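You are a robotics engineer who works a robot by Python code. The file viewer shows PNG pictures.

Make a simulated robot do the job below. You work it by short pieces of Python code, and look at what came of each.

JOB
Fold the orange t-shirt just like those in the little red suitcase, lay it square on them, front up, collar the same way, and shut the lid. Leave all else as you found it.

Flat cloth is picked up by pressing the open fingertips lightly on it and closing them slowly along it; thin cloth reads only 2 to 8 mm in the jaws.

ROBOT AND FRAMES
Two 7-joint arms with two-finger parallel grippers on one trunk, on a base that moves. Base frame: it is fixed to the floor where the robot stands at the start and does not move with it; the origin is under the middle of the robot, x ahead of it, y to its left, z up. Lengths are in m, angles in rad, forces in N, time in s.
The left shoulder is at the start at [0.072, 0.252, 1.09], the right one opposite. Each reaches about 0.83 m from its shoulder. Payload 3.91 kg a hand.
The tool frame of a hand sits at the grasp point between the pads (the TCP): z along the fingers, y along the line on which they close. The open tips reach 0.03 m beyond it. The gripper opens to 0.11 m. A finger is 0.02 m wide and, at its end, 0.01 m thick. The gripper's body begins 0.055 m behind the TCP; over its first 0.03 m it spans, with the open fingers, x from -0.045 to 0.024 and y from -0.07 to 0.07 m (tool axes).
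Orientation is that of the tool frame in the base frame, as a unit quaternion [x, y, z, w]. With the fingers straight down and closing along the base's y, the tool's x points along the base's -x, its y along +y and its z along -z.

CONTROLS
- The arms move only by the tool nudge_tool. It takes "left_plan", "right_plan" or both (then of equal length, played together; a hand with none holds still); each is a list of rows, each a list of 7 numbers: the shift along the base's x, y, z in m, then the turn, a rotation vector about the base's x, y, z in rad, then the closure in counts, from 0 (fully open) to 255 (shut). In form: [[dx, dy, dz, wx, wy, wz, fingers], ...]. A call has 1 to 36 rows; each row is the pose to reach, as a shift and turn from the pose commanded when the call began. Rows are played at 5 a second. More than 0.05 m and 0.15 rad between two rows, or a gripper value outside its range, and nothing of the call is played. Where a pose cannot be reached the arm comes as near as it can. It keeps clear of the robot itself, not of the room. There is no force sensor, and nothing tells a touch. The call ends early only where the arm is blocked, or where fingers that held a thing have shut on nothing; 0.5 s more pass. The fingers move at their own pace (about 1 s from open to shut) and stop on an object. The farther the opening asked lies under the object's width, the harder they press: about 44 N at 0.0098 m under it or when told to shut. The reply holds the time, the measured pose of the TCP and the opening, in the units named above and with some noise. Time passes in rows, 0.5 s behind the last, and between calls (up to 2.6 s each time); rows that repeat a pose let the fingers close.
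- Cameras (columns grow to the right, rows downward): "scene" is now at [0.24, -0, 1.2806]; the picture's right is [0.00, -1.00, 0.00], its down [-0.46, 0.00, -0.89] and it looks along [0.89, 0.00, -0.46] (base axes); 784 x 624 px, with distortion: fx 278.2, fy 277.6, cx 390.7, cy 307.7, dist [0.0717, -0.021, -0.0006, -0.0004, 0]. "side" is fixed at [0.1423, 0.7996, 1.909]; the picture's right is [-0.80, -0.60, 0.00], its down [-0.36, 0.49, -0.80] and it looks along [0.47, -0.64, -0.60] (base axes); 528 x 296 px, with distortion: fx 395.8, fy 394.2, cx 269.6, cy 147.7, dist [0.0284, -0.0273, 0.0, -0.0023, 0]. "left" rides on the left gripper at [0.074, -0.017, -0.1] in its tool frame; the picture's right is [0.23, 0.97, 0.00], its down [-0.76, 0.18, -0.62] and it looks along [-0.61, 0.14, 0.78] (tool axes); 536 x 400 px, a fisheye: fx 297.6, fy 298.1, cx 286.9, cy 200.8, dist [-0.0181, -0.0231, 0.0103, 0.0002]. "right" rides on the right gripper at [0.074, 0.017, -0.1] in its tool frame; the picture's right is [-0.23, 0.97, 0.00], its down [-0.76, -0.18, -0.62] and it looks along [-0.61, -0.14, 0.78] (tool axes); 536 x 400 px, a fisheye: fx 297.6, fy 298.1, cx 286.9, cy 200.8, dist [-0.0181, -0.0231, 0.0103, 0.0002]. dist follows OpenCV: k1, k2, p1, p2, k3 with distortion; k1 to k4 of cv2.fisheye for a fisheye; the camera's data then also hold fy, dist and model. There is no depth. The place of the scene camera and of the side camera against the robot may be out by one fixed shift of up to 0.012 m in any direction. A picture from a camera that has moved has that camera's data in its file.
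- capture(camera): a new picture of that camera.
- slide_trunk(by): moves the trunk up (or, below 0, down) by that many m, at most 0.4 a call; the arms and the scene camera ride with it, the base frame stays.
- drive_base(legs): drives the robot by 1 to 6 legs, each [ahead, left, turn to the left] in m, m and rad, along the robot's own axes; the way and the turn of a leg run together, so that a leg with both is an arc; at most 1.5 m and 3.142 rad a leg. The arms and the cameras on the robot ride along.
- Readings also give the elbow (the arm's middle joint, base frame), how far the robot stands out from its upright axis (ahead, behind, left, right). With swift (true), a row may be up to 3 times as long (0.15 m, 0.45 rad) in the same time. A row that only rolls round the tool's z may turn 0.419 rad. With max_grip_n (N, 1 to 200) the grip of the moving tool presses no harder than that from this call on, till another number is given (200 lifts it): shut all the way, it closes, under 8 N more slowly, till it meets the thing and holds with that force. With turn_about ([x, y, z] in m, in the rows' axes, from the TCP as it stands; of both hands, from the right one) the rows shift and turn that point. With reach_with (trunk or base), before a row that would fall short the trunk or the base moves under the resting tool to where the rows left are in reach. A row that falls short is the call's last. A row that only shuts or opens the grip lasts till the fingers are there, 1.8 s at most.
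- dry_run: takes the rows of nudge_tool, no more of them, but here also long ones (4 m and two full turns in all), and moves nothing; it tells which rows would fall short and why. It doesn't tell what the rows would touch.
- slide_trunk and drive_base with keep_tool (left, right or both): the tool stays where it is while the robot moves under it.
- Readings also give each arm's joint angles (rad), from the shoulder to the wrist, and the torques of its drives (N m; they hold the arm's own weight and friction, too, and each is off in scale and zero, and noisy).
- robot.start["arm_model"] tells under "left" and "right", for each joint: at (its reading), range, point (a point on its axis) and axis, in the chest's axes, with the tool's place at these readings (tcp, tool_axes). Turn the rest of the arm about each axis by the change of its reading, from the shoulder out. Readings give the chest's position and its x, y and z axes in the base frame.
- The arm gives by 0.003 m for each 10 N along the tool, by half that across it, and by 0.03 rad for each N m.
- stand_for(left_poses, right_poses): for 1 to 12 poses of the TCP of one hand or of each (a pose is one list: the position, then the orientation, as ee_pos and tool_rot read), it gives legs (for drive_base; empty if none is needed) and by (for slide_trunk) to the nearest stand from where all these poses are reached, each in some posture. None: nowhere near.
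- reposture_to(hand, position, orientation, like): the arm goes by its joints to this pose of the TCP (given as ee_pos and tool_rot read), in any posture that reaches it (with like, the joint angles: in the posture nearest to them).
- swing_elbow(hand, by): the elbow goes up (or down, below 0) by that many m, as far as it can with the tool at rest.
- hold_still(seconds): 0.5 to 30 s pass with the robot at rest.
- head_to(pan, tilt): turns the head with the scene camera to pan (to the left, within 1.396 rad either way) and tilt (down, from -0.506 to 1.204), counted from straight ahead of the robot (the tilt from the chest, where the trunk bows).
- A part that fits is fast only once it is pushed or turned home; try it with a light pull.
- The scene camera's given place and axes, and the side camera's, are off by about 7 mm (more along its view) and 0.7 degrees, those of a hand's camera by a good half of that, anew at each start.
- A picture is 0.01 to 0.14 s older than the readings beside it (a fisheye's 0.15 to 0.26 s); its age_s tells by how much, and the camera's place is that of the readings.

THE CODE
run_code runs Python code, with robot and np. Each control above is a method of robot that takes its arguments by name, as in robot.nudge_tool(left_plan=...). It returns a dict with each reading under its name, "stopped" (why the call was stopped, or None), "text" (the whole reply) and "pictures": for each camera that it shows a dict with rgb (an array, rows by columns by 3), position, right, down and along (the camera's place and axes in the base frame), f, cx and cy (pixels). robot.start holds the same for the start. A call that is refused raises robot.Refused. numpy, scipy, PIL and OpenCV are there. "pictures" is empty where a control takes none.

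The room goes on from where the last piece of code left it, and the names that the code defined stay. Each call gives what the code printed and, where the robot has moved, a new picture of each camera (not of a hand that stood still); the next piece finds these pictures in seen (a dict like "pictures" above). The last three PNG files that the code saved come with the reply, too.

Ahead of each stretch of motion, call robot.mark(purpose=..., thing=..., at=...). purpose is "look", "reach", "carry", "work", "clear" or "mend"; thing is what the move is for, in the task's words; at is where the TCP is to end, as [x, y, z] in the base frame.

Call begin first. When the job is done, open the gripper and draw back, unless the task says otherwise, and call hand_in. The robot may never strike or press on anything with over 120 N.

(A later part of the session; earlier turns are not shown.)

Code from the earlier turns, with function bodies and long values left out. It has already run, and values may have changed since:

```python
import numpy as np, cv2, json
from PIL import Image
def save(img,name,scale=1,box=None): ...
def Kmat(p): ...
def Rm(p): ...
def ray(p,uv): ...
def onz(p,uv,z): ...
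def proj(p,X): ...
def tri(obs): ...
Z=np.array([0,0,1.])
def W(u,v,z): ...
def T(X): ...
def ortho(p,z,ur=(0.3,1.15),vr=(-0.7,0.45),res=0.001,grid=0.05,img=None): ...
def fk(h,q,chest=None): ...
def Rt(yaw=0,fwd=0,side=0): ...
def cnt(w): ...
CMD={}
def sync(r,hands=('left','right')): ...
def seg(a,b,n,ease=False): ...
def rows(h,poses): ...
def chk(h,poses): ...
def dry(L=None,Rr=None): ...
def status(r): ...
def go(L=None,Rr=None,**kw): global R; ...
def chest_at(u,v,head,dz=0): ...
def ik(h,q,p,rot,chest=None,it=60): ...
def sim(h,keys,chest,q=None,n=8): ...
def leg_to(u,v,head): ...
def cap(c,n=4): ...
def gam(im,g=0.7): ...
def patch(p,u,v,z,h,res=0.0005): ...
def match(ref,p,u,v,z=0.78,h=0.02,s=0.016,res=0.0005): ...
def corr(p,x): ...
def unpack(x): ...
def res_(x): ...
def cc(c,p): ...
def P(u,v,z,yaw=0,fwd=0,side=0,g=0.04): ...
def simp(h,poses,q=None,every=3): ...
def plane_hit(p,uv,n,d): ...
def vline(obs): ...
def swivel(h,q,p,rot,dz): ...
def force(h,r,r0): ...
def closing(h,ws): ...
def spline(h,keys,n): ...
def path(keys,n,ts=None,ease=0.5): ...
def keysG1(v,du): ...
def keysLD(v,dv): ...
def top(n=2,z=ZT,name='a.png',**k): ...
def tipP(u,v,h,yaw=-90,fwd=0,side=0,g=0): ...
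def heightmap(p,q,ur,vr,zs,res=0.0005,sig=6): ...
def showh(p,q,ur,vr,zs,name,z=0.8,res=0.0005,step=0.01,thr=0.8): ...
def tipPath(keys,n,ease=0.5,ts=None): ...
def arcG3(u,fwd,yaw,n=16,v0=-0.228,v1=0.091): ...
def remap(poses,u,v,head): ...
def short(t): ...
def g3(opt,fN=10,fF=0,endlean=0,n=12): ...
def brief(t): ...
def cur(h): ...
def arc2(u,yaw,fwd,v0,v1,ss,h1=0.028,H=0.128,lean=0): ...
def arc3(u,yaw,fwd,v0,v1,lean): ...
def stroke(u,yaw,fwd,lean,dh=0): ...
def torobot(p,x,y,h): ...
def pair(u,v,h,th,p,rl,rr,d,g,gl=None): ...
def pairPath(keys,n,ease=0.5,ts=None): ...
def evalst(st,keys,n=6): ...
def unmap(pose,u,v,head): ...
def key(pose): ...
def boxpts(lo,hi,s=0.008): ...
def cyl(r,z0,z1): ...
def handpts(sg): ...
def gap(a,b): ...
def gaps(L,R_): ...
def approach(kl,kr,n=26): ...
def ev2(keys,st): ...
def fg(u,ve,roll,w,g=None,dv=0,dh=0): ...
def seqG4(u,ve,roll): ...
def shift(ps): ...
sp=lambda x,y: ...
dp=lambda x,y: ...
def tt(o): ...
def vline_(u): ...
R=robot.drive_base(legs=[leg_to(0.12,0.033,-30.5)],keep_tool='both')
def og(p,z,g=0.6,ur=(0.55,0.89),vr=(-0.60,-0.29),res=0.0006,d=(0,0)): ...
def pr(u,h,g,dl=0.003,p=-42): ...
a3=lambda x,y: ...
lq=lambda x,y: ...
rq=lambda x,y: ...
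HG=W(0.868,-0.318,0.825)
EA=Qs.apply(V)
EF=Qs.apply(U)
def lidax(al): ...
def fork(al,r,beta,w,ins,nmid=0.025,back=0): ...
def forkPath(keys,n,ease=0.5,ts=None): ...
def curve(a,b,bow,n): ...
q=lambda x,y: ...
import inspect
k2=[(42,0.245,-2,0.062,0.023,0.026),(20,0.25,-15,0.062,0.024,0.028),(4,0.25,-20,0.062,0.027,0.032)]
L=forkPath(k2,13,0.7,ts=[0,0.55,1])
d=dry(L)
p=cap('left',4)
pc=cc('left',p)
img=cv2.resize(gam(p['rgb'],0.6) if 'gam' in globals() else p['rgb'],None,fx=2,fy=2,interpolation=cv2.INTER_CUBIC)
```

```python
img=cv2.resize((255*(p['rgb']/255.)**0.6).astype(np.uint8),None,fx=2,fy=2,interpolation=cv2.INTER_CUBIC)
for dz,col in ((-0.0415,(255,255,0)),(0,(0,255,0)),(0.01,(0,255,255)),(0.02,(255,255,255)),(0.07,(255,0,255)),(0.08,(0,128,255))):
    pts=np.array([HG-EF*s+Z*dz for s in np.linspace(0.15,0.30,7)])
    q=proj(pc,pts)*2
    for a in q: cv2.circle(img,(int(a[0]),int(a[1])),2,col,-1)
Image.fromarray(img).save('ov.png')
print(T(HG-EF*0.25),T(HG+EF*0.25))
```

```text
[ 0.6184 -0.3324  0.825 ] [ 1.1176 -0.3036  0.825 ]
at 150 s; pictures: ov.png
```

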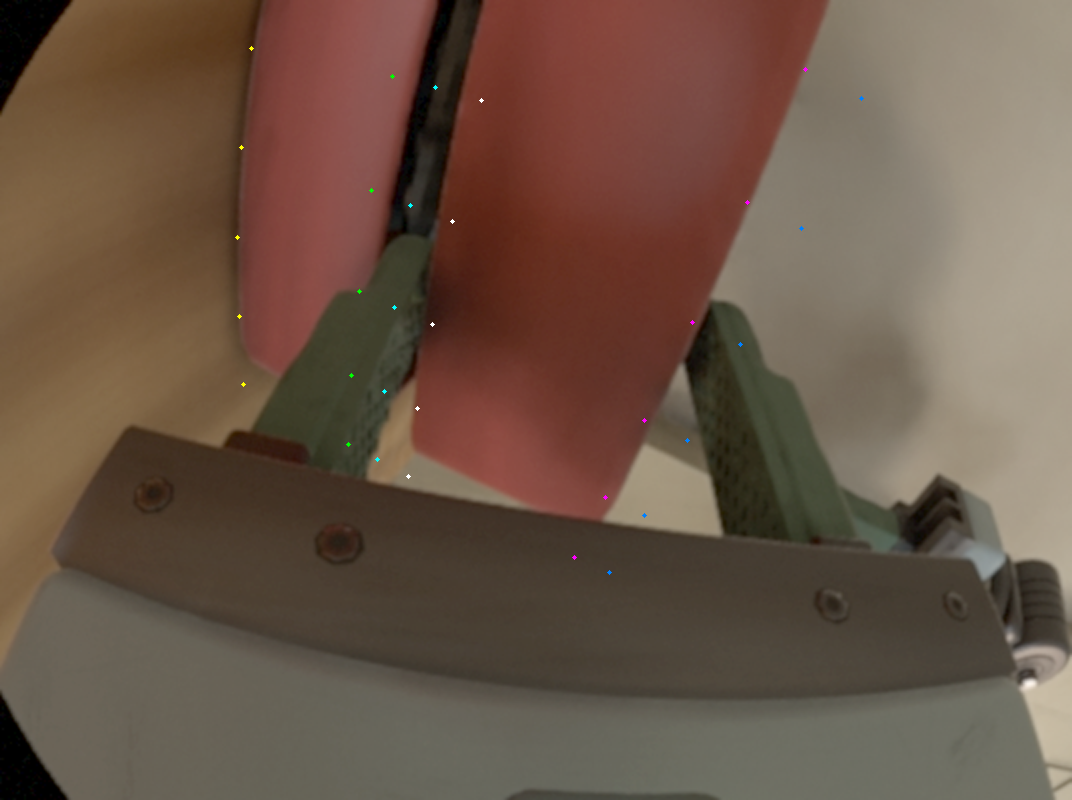

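```python
def outp(back,dz,w):
    q=fork(4,0.25,-20,w,0.027,0.032,back);return (q[0]+Z*dz,q[1],w)
L=[outp(0.001,0.005,0.068),outp(0.005,0.006,0.070),outp(0.011,0.005,0.070),outp(0.018,0.004,0.070),outp(0.026,0.003,0.070),outp(0.036,0.003,0.070),outp(0.05,0.004,0.078),outp(0.068,0.007,0.092),outp(0.086,0.011,0.105),outp(0.098,0.014,0.11)]
print(chk('left',L))
d=dry(L);print(d['text'][:300])
if 'every row' in d['text']:
    robot.mark(purpose='clear',thing='lid of the red suitcase',at=[float(x) for x in L[-1][0]])
    r=go(L)
    p=cap('left',4);save((255*(p['rgb']/255.)**0.7).astype(np.uint8),'left_now.png',2)
    p=cap('scene',4);save(p['rgb'],'scene_now.png',4,(320,100,580,310))
```

```text
[0.02 0.  ]
every row is in reach
t 151.9 stopped None
left T [ 0.6176 -0.2385  0.9228] err mm [-0.6  0.4  0.6] rot err 0.004 open 0.11 elbow [0.644  0.2235 1.1041]
   q [2.187, 0.654, -2.007, 1.915, -0.173, -0.243, 0.271] tau [21.2, -1.28, 8.61, -0.1, -0.13, -0.01, 0.15]
right T [ 0.4998 -0.4793  1.0137] err mm [-0.2  0.7  0.2] rot err 0.003 open 0.0242 elbow [ 0.1927 -0.498   1.224 ]
   q [2.625, 0.599, -2.08, 1.415, -1.119, 1.461, -1.459] tau [17.99, -4.38, 10.21, -1.86, 0.26, 0.13, 0.14]
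["left joints allow a turn about the tool's z of: [4.363, -5.236]"]
at 152 s; pictures: scene, left, side, left_now.png, scene_now.png
```

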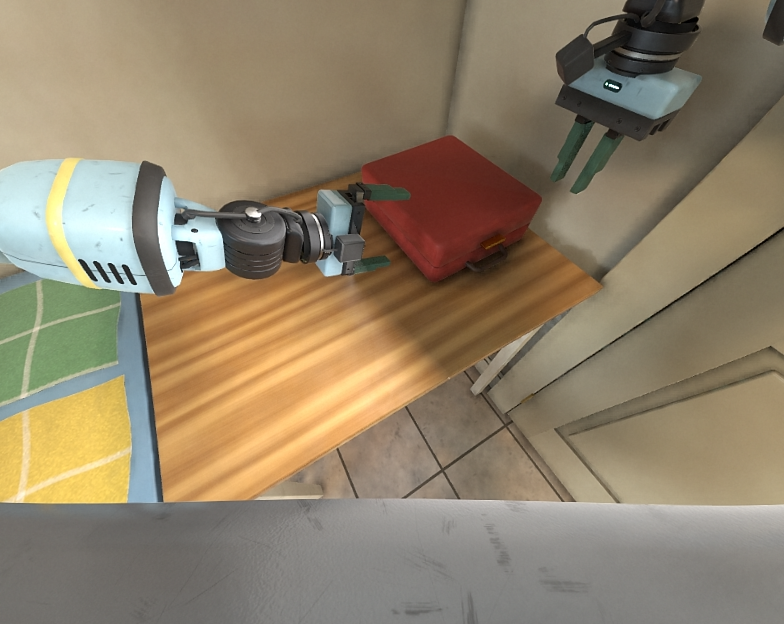

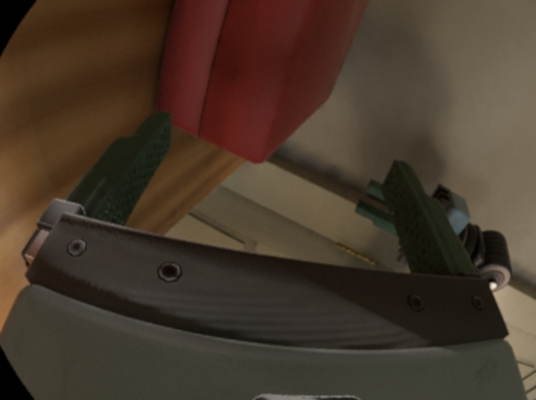

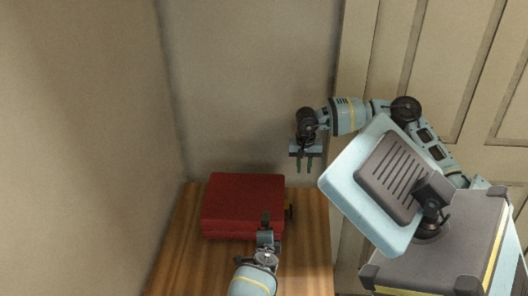

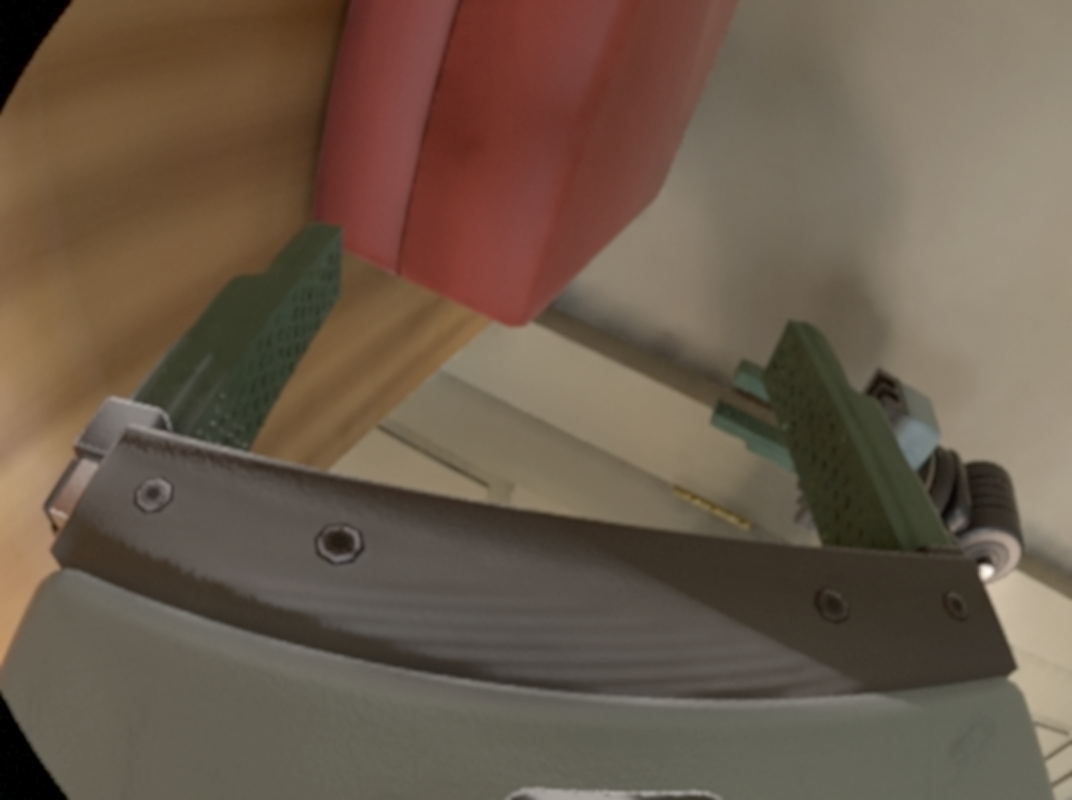

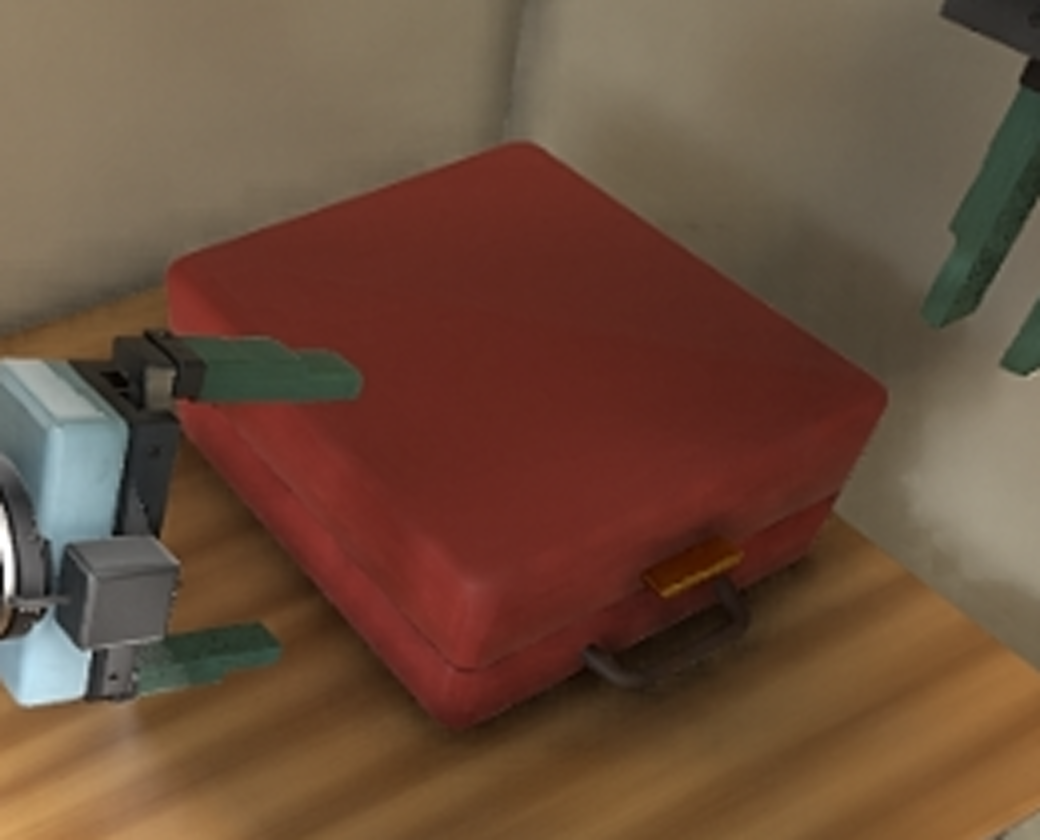

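```python
a=CMD['left'];b=(a[0]+(W(-0.03,0.10,0)-W(0,0,0))+Z*0.08,a[1],0.11)
L=seg(a,b,6,True)
c=CMD['right'];Rr=seg(c,(c[0]+Z*0.02,c[1],0.11),6,True)
d=dry(L,Rr);print(d['text'][:300]); print(T(b[0]))
if 'every row' in d['text']:
    robot.mark(purpose='clear',thing='red suitcase',at=[float(x) for x in b[0]])
    r=go(L,Rr)
    p=cap('scene',4);pc=cc('scene',p)
    img=cv2.resize(p['rgb'][100:310,320:580],None,fx=4,fy=4,interpolation=cv2.INTER_CUBIC)
    for X in (HG-EF*0.30,HG,HG-EF*0.30-EA*0.25,HG-EF*0.15):
        q=(proj(pc,X)-[320,100]+0.5)*4-0.5;cv2.circle(img,(int(q[0]),int(q[1])),3,(0,255,0),-1)
    Image.fromarray(img).save('scene_now.png')
    p=cap('side',4);save(p['rgb'],'side_now.png',6,(170,140,340,270))
```

```text
every row is in reach
[ 0.5882 -0.139   1.0022]
t 153.7 stopped None
left T [ 0.5881 -0.139   1.0015] err mm [-0.1 -0.  -0.7] rot err 0.006 open 0.11 elbow [0.612  0.3264 1.1748]
   q [2.578, 0.935, -2.22, 2.283, -0.01, -0.23, 0.218] tau [16.72, -2.78, 7.61, -0.72, -0.14, 0.07, 0.09]
right T [ 0.4997 -0.4803  1.0333] err mm [-0.3 -0.3 -0.2] rot err 0.003 open 0.11 elbow [ 0.1912 -0.4948  1.2309]
   q [2.646, 0.593, -2.063, 1.389, -1.103, 1.503, -1.471] tau [17.36, -4.47, 10.13, -2.07, 0.27, 0.15, 0.15]
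["left joints allow a turn about the tool's z of: [4.189, -4.887]", "right joints allow a turn about the tool's z of: [4.538, -1.571]"]
at 154 s; pictures: scene, right, left, side, scene_now.png, side_now.png
```

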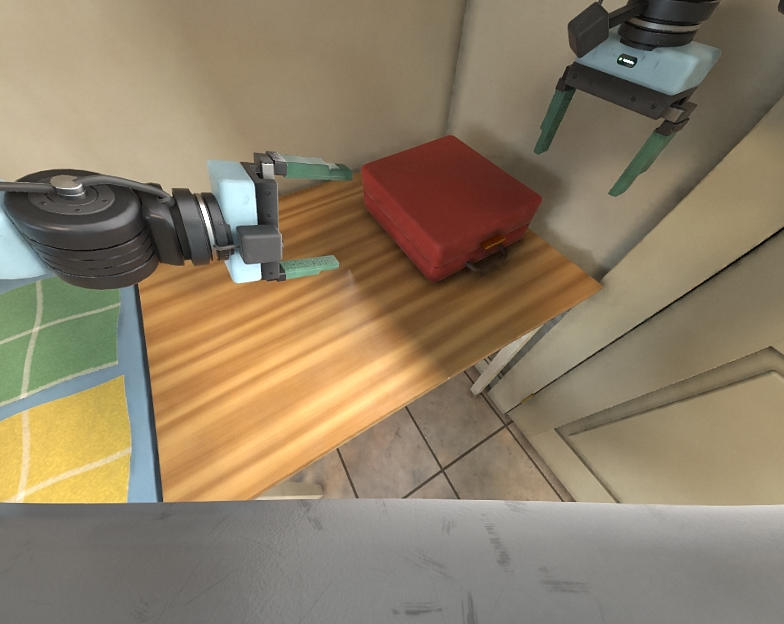

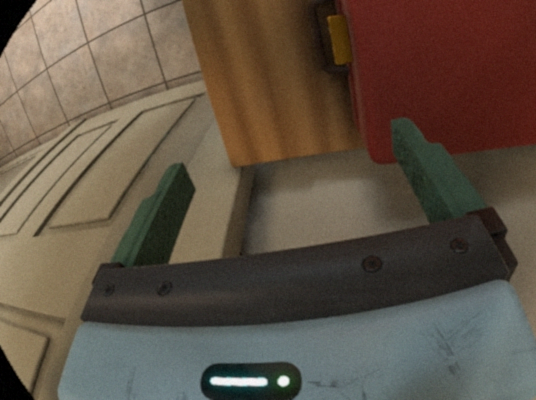

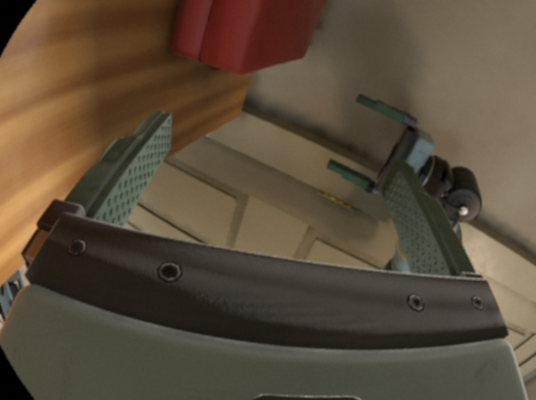

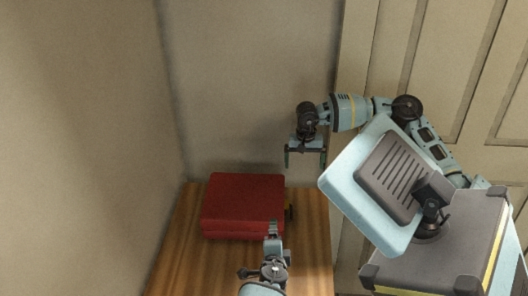

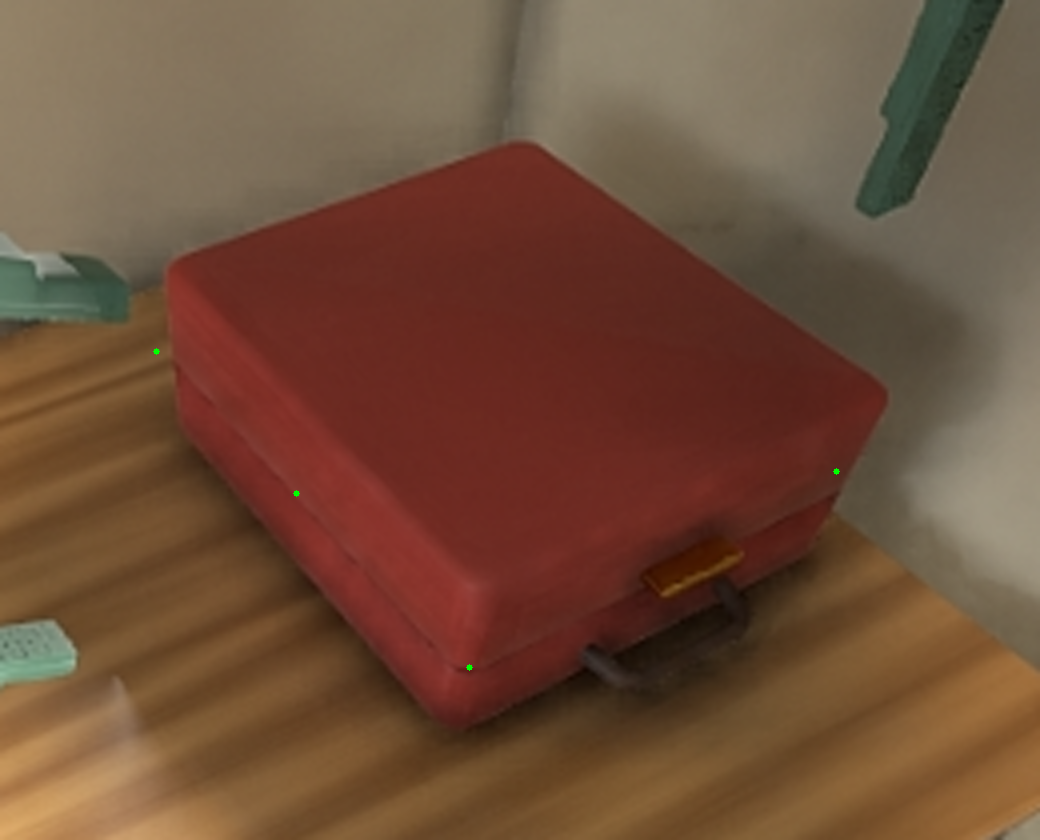

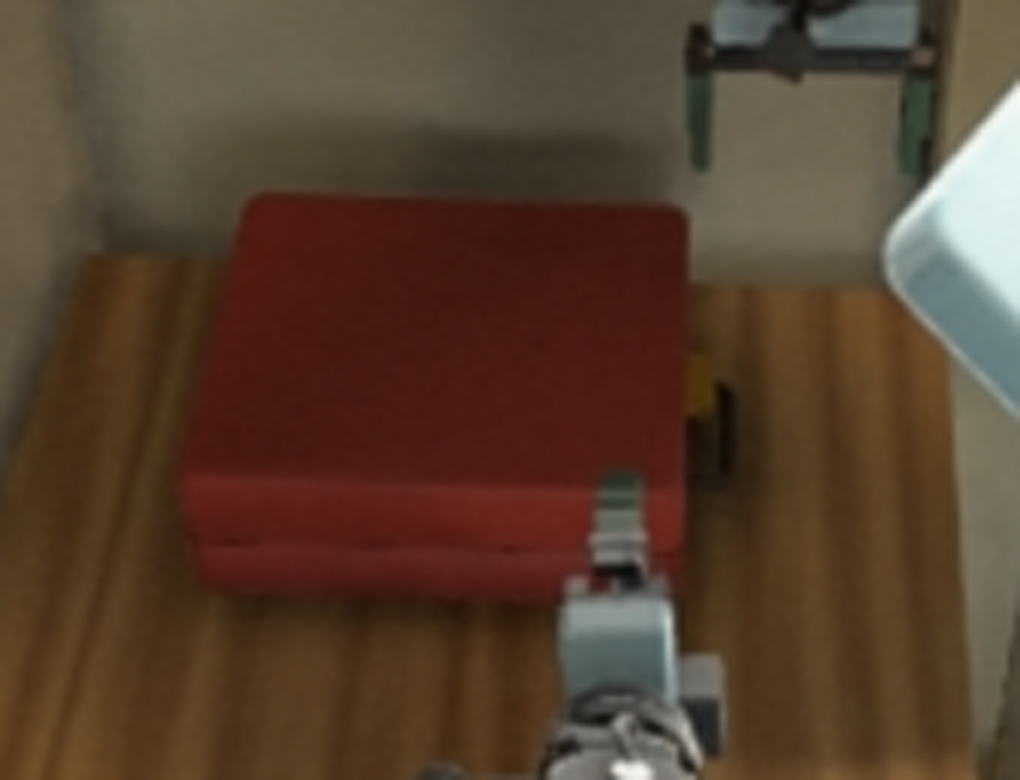

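Request:
hand_in()

```text
Handed in.
```

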